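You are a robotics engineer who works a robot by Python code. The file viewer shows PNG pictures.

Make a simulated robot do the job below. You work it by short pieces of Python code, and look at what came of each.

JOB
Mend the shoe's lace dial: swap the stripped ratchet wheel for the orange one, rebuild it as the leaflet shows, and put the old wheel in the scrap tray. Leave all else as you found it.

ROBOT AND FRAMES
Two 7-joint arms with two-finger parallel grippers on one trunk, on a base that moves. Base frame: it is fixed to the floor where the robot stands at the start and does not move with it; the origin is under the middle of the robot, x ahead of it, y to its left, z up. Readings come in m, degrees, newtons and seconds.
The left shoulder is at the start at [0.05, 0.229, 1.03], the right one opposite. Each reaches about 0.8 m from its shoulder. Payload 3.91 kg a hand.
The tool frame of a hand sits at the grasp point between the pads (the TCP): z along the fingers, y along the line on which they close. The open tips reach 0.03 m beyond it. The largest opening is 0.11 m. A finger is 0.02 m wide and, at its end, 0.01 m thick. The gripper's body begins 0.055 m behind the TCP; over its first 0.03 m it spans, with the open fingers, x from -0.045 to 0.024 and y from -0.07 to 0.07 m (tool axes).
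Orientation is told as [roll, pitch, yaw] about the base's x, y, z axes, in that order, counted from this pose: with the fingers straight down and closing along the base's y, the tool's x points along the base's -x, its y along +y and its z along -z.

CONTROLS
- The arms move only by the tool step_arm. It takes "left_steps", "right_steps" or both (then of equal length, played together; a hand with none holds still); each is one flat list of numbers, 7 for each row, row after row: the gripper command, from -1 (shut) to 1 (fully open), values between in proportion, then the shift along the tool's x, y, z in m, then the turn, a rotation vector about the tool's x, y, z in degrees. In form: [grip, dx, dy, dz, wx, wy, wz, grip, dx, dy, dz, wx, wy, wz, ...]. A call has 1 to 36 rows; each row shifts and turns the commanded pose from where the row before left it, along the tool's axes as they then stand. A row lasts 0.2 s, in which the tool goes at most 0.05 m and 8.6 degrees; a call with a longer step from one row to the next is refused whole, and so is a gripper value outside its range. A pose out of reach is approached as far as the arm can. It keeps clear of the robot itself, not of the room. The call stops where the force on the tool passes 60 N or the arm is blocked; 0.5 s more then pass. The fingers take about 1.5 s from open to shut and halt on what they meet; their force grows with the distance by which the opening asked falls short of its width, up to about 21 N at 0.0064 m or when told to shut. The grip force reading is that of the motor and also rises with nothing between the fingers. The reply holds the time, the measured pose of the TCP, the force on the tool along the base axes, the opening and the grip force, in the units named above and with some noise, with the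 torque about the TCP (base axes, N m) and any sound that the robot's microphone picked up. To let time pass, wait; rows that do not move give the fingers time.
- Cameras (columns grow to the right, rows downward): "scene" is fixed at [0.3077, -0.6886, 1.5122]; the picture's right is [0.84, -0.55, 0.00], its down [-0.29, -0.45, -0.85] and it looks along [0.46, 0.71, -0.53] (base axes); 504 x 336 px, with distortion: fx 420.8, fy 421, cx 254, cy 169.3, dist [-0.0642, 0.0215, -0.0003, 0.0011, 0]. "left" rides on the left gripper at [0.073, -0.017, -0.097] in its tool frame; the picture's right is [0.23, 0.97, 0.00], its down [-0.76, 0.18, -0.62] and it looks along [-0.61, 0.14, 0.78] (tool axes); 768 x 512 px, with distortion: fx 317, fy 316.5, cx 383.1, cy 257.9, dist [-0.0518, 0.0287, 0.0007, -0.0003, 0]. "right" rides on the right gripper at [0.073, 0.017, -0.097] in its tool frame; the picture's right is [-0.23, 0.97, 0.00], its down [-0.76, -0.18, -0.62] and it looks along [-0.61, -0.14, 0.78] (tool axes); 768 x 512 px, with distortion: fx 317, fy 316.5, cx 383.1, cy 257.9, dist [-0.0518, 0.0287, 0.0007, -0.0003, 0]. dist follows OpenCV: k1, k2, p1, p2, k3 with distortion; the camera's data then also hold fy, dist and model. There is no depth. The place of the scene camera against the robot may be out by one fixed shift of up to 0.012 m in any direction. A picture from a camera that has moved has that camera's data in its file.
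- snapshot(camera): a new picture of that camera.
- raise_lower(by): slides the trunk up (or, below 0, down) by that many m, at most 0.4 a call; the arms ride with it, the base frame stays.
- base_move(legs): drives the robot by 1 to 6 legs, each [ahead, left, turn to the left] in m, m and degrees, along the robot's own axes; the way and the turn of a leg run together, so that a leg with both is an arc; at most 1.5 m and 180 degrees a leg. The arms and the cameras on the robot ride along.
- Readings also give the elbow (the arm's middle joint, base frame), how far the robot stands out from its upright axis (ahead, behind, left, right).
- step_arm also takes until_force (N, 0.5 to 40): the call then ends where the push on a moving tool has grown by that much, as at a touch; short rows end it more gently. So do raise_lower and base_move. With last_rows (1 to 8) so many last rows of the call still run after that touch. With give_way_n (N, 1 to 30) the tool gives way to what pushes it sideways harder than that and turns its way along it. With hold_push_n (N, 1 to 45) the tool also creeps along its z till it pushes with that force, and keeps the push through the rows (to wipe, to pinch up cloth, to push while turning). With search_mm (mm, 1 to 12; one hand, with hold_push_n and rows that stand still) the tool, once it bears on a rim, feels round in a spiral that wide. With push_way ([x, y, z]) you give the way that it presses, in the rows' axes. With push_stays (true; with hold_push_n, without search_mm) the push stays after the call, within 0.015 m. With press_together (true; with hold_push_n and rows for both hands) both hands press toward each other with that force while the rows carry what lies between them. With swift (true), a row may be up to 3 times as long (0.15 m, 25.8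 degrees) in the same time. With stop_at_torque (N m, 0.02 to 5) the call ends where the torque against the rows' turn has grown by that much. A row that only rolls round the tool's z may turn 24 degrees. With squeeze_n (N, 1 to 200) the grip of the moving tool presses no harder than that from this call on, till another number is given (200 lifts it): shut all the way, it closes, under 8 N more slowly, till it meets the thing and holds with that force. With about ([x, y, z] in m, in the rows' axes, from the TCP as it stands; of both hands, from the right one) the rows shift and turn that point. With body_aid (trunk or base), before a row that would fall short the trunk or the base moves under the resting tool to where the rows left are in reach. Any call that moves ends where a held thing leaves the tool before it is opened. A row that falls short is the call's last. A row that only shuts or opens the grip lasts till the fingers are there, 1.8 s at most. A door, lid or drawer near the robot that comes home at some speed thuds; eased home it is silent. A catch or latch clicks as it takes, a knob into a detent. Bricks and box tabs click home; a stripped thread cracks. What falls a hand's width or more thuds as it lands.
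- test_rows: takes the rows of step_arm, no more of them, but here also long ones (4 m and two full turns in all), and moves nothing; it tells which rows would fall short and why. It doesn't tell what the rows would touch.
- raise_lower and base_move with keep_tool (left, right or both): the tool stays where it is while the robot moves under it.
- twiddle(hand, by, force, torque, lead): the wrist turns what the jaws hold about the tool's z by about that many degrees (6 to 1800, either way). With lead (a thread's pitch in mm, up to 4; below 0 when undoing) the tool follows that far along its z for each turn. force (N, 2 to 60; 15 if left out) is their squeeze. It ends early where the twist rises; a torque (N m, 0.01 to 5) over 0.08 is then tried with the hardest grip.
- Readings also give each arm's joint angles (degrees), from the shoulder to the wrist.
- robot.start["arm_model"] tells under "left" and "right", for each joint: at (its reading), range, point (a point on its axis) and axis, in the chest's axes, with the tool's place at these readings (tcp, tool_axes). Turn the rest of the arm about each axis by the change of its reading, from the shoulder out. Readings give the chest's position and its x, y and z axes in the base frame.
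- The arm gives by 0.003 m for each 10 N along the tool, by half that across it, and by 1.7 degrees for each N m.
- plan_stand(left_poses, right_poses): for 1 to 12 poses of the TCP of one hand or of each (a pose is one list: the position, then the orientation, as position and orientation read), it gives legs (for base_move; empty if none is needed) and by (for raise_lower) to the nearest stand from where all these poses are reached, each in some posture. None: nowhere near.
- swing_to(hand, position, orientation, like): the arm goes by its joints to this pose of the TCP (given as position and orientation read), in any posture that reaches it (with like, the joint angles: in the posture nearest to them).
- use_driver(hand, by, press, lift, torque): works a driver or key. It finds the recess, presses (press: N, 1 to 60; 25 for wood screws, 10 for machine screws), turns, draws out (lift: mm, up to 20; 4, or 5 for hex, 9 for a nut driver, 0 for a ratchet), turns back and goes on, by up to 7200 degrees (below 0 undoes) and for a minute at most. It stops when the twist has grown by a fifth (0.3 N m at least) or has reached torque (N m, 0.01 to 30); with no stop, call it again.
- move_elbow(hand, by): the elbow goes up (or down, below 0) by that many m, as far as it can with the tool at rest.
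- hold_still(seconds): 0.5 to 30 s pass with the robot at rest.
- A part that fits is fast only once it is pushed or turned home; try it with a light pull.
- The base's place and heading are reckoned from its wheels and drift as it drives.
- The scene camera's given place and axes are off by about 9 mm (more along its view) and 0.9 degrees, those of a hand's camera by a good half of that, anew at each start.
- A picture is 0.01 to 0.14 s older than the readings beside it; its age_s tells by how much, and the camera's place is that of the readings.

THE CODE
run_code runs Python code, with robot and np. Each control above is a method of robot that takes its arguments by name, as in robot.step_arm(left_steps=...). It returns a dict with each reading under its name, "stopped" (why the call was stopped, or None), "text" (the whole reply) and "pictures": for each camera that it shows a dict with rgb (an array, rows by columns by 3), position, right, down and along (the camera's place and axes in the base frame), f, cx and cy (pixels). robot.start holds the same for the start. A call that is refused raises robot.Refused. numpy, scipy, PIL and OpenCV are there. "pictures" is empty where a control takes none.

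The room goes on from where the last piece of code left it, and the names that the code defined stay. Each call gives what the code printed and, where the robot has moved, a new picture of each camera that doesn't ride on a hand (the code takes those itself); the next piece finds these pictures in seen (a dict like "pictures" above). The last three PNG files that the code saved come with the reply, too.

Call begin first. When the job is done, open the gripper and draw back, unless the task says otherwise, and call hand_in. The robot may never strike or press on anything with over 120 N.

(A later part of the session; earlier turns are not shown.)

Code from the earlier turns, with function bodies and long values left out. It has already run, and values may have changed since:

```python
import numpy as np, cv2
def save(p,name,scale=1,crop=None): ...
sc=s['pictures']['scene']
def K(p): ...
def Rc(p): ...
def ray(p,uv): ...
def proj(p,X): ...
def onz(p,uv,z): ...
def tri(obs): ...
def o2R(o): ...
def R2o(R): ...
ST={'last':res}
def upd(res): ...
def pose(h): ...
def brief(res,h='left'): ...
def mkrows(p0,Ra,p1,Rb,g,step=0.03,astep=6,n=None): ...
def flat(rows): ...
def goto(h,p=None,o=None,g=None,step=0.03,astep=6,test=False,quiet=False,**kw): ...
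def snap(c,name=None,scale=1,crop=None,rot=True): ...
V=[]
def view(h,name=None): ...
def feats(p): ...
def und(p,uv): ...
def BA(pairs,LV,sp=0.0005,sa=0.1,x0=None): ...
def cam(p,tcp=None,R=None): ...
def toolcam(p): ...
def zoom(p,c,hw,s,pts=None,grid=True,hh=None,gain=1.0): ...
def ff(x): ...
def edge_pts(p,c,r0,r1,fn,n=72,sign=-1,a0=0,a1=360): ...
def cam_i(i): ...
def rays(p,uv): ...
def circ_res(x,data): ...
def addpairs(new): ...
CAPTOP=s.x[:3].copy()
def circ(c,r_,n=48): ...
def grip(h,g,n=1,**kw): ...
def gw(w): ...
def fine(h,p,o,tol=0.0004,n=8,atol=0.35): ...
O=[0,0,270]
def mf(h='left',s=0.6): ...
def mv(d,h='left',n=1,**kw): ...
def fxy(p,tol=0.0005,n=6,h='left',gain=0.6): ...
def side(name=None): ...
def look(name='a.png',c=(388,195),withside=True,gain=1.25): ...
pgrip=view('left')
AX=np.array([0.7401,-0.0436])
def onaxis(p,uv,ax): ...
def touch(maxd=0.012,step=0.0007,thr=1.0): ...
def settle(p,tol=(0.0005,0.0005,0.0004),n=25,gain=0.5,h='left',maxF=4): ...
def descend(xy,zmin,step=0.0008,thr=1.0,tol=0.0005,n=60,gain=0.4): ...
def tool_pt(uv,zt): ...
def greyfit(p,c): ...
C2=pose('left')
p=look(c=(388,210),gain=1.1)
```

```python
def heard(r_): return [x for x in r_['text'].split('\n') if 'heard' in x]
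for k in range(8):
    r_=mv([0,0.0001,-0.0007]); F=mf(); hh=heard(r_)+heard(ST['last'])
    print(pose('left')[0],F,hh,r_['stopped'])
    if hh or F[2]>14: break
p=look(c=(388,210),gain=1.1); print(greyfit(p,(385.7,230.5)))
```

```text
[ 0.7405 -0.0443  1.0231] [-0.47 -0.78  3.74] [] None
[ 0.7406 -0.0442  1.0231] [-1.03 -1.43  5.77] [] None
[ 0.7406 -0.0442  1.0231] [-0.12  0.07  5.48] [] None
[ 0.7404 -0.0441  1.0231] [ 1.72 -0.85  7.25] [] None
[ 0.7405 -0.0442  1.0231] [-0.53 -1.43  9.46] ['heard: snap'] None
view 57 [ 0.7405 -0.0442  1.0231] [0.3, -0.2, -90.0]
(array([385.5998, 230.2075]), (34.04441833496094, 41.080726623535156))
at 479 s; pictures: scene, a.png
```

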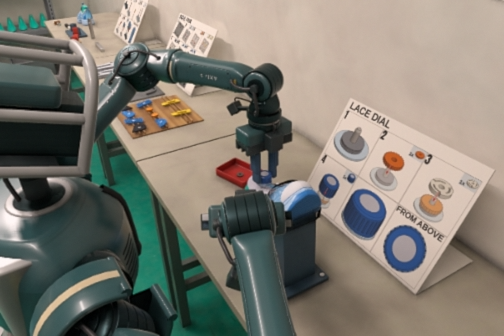

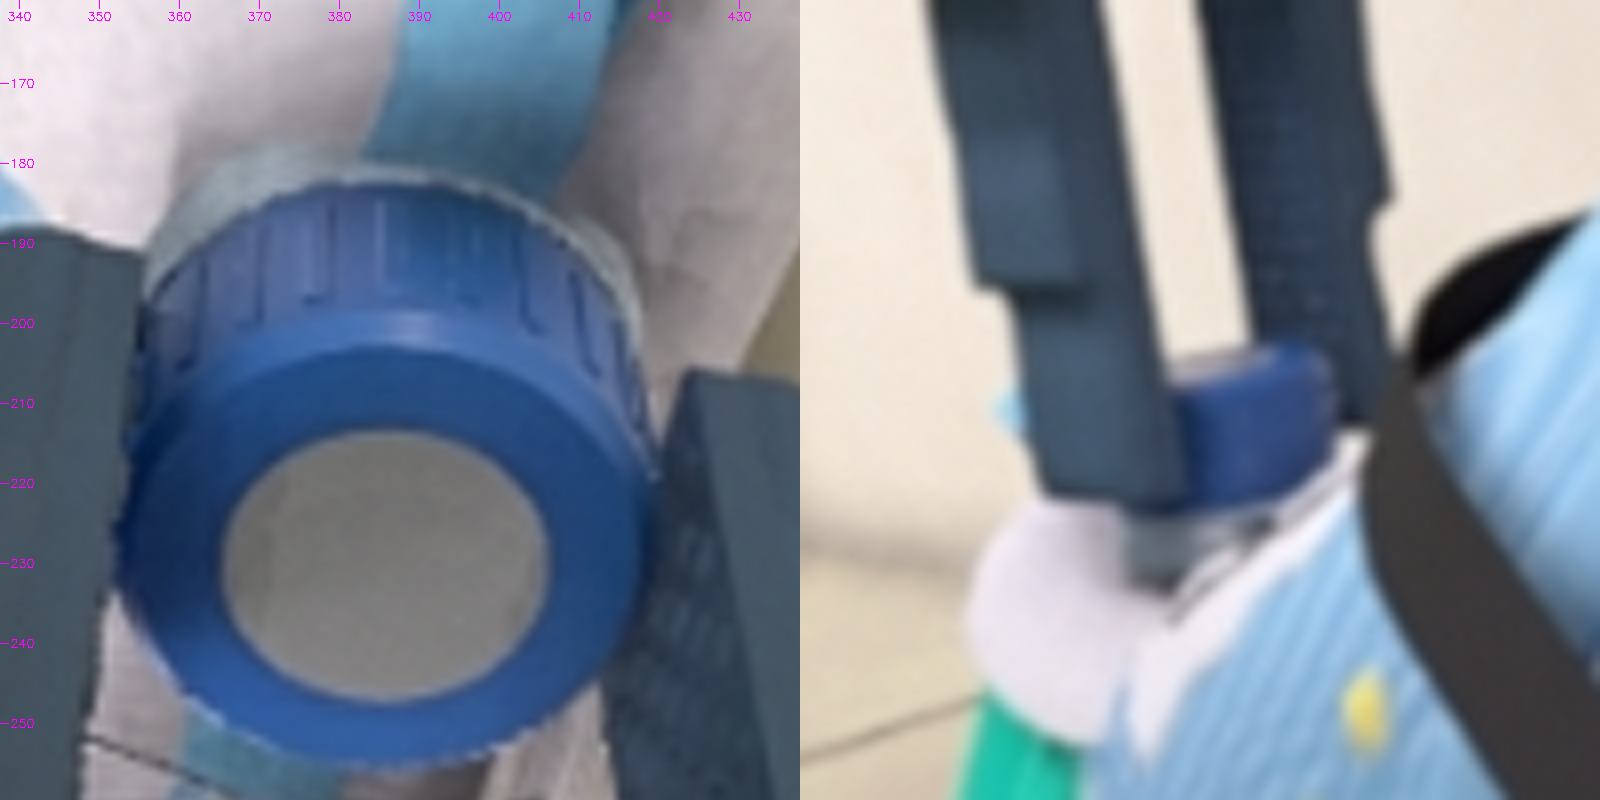

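```python
for k in range(24):
    r_=mv([0,0,0.0006 if F[2]>3 else 0.0003]); F=mf(s=1.0); hh=heard(r_)+heard(ST['last'])
    print(pose('left')[0],F,hh,r_['stopped'])
    if hh or F[2]<-1.0: break
```

```text
[ 0.7405 -0.0442  1.0231] [-0.17 -1.47  9.39] [] None
[ 0.7405 -0.0442  1.0231] [-0.74 -1.45  7.28] [] None
[ 0.7405 -0.0446  1.0233] [-1.04 -2.11  5.61] [] None
[ 0.7405 -0.0445  1.0233] [ 1.08 -2.8   5.33] [] None
[ 0.7405 -0.0445  1.0233] [ 1.19 -2.85  3.78] [] None
[ 0.7405 -0.0445  1.0233] [ 1.16 -2.69  3.39] [] None
[ 0.7405 -0.0446  1.0233] [ 1.08 -3.25  1.68] [] None
[ 0.7405 -0.0446  1.0233] [ 0.88 -2.73  1.55] [] None
[ 0.7405 -0.0446  1.0233] [ 0.96 -2.85 -0.46] [] None
[ 0.7405 -0.0446  1.0233] [ 1.07 -3.08 -0.02] [] None
[ 0.7405 -0.0446  1.0233] [ 0.84 -2.92 -0.04] [] None
[ 0.7405 -0.0446  1.0233] [ 0.8  -3.02 -0.02] [] None
[ 0.7405 -0.0446  1.0233] [ 0.82 -3.06 -1.84] [] None
at 496 s; pictures: scene
```

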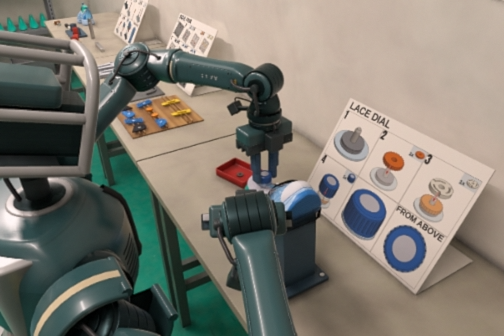

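```python
r_=mv([0,-0.0004,-0.0006]); print(mf(),heard(r_),heard(ST['last']))
grip('left',gw(0.046))
r_=mv([0,0,0.03],n=8); brief(r_)
p=look('b.png',c=(385,185),gain=1.1)
e=edge_pts(p,proj(cam(p),CAPTOP)[0],9,23,lambda a:a[...,2]-a[...,0],sign=1)
o,d=rays(cam(p),e); pts=o+d*((CAPTOP[2]-o[2])/d[:,2])[:,None]; print('cap centre now',pts.mean(0),'before',CAPTOP)
grip('left',1.0)
goto('left',[0.75,0.0,1.16],O,quiet=True)
goto('left',[0.78,0.17,1.12],O)
view('left','a.png')
```

```text
[ 2.09 -1.62  0.39] [] []
t 498.2 stop None | p [0.7377, -0.0443, 1.0237] o [0.0, 0.0, -89.7] F [-0.4, 0.6, -0.2] M [-0.03, 0.01, -0.01] w 0.0461 gf 0.2
   >> left joints allow a turn about the tool's z of: [330.0, -40.0]
t 500.2 stop None | p [0.7401, -0.0447, 1.0548] o [0.1, -0.1, -89.7] F [0.0, 0.3, 0.6] M [0.05, 0.01, -0.01] w 0.0461 gf 0.1
   >> left joints allow a turn about the tool's z of: [330.0, -40.0]
view 58 [ 0.7402 -0.0448  1.0543] [0.0, 0.0, -89.7]
cap centre now [ 0.7402 -0.0443  1.009 ] before [ 0.7401 -0.0436  1.009 ]
t 501.8 stop None | p [0.7396, -0.0435, 1.0549] o [0.0, 0.0, -89.7] F [0.3, -0.2, -0.2] M [-0.02, -0.01, -0.02] w 0.11 gf 0.1
   >> left joints allow a turn about the tool's z of: [330.0, -40.0]
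t 504.7 stop None | p [0.7825, 0.1684, 1.1203] o [0.3, 0.2, -90.3] F [0.0, 0.5, -0.7] M [-0.01, -0.03, 0.0] w 0.11 gf 0.1
   >> left joints allow a turn about the tool's z of: [300.0, -50.0]
view 59 [0.7822 0.1685 1.1203] [0.2, 0.2, -90.3]
at 505 s; pictures: scene, b.png, a.png
```

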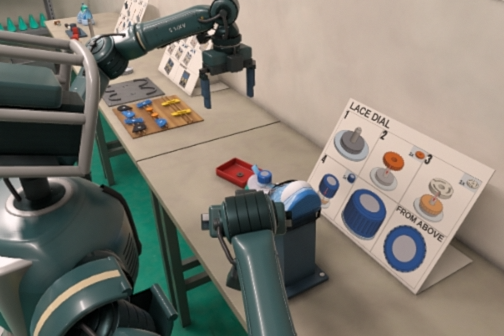

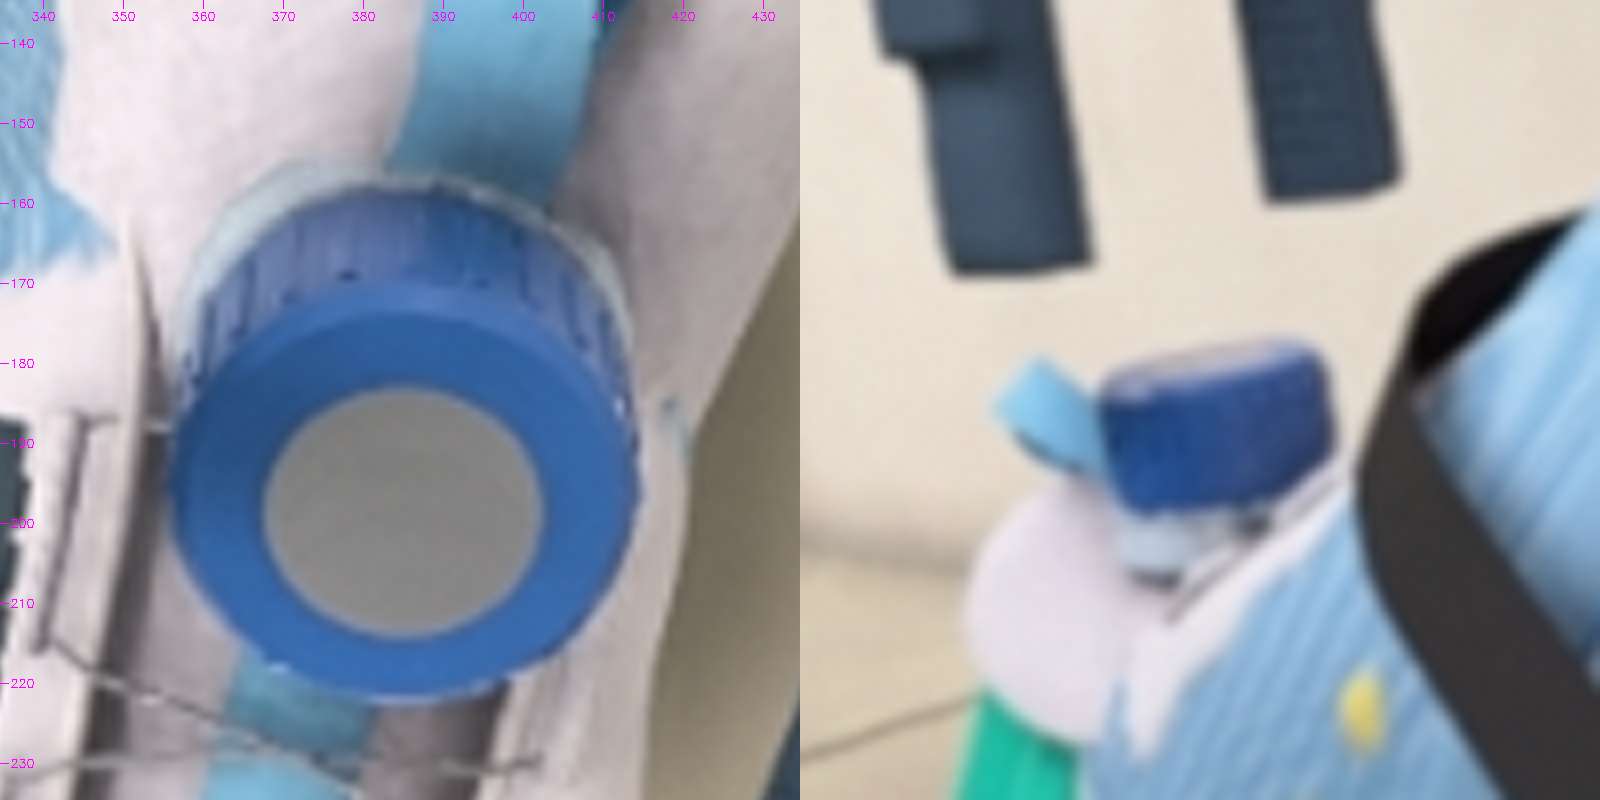

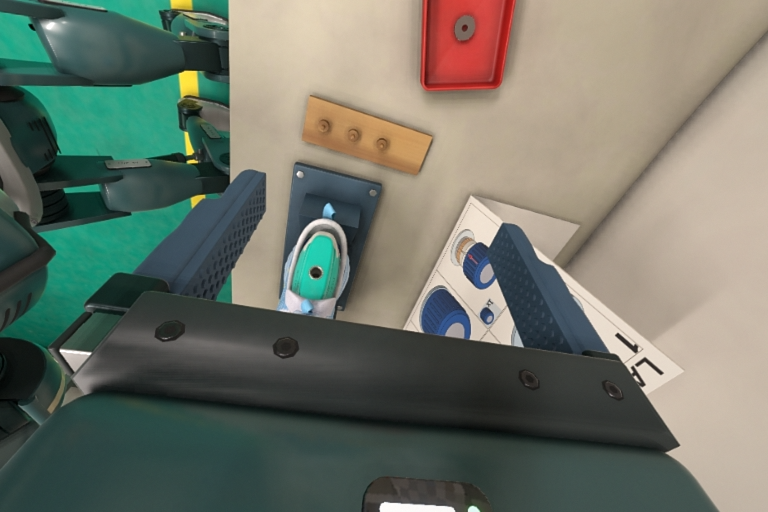

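```python
res=upd(robot.base_move(legs=[[-0.25,0,0]],until_force=10)); brief(res); brief(res,'right')
upd(robot.hold_still(seconds=2))
s2=snap('scene'); save(np.hstack([cv2.resize(x['rgb'][130:310,195:345],None,fx=5,fy=5,interpolation=cv2.INTER_CUBIC) for x in (sc,s2)]),'a.png')
```

```text
t 510.8 stop None | p [0.5323, 0.1681, 1.1196] o [0.2, 0.3, -90.3] F [-0.6, -0.3, -0.3] M [-0.03, -0.05, -0.01] w 0.11 gf 0.1
t 510.8 stop None | p [0.3431, -0.1997, 1.0482] o [-0.5, -49.8, 60.0] F [-0.2, 0.4, 0.6] M [0.02, -0.01, 0.0] w 0.1098 gf 0.1
at 513 s; pictures: scene, a.png
```

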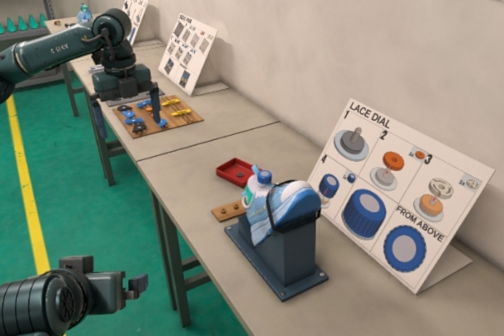

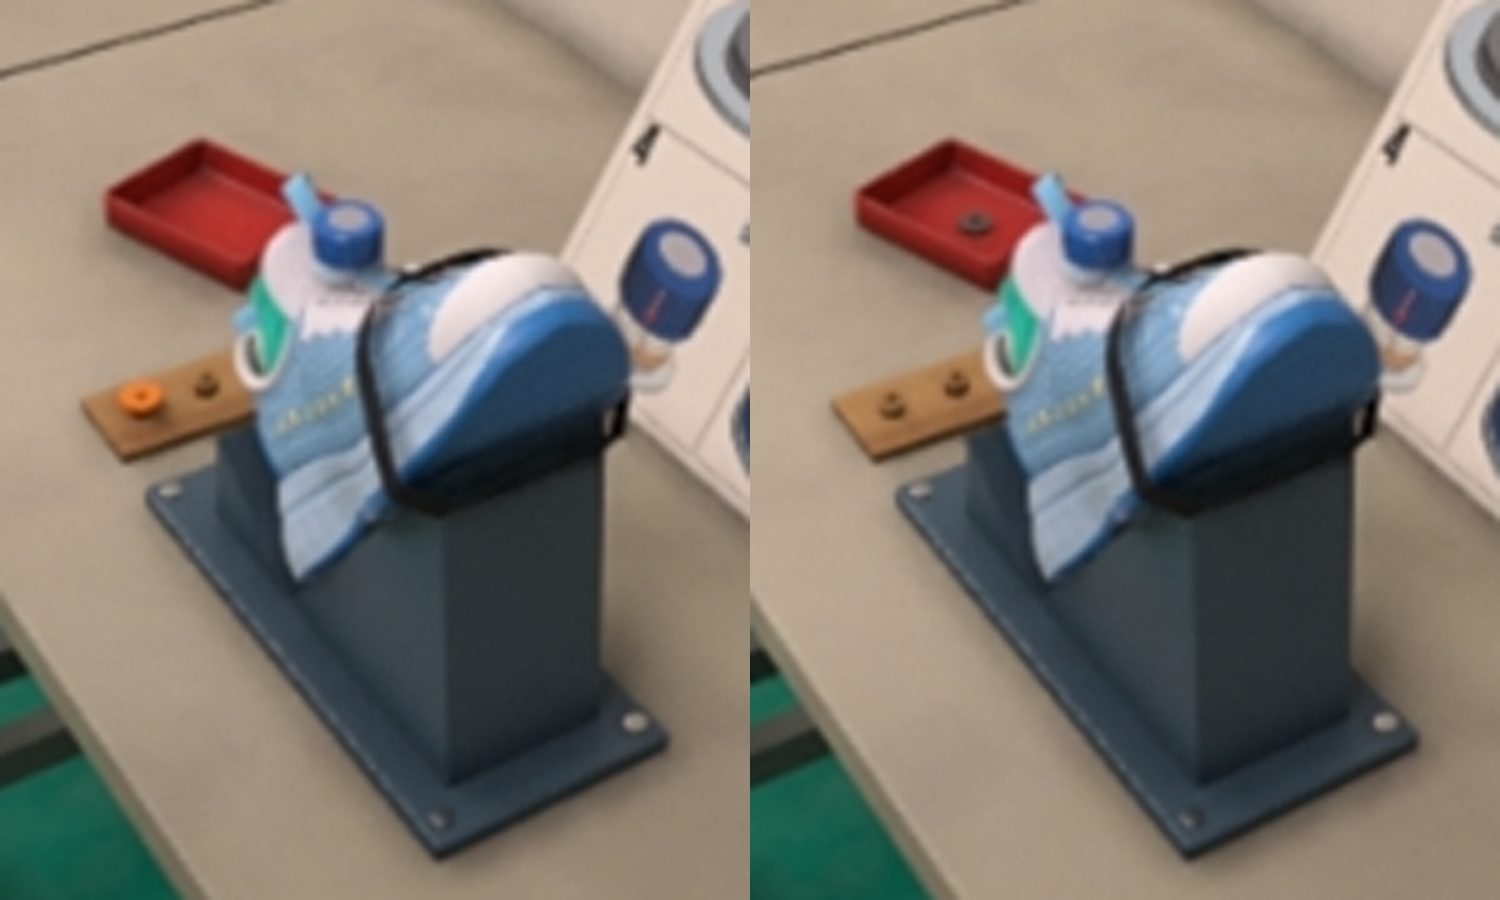

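Request:
hand_in()

```text
Handed in.
```

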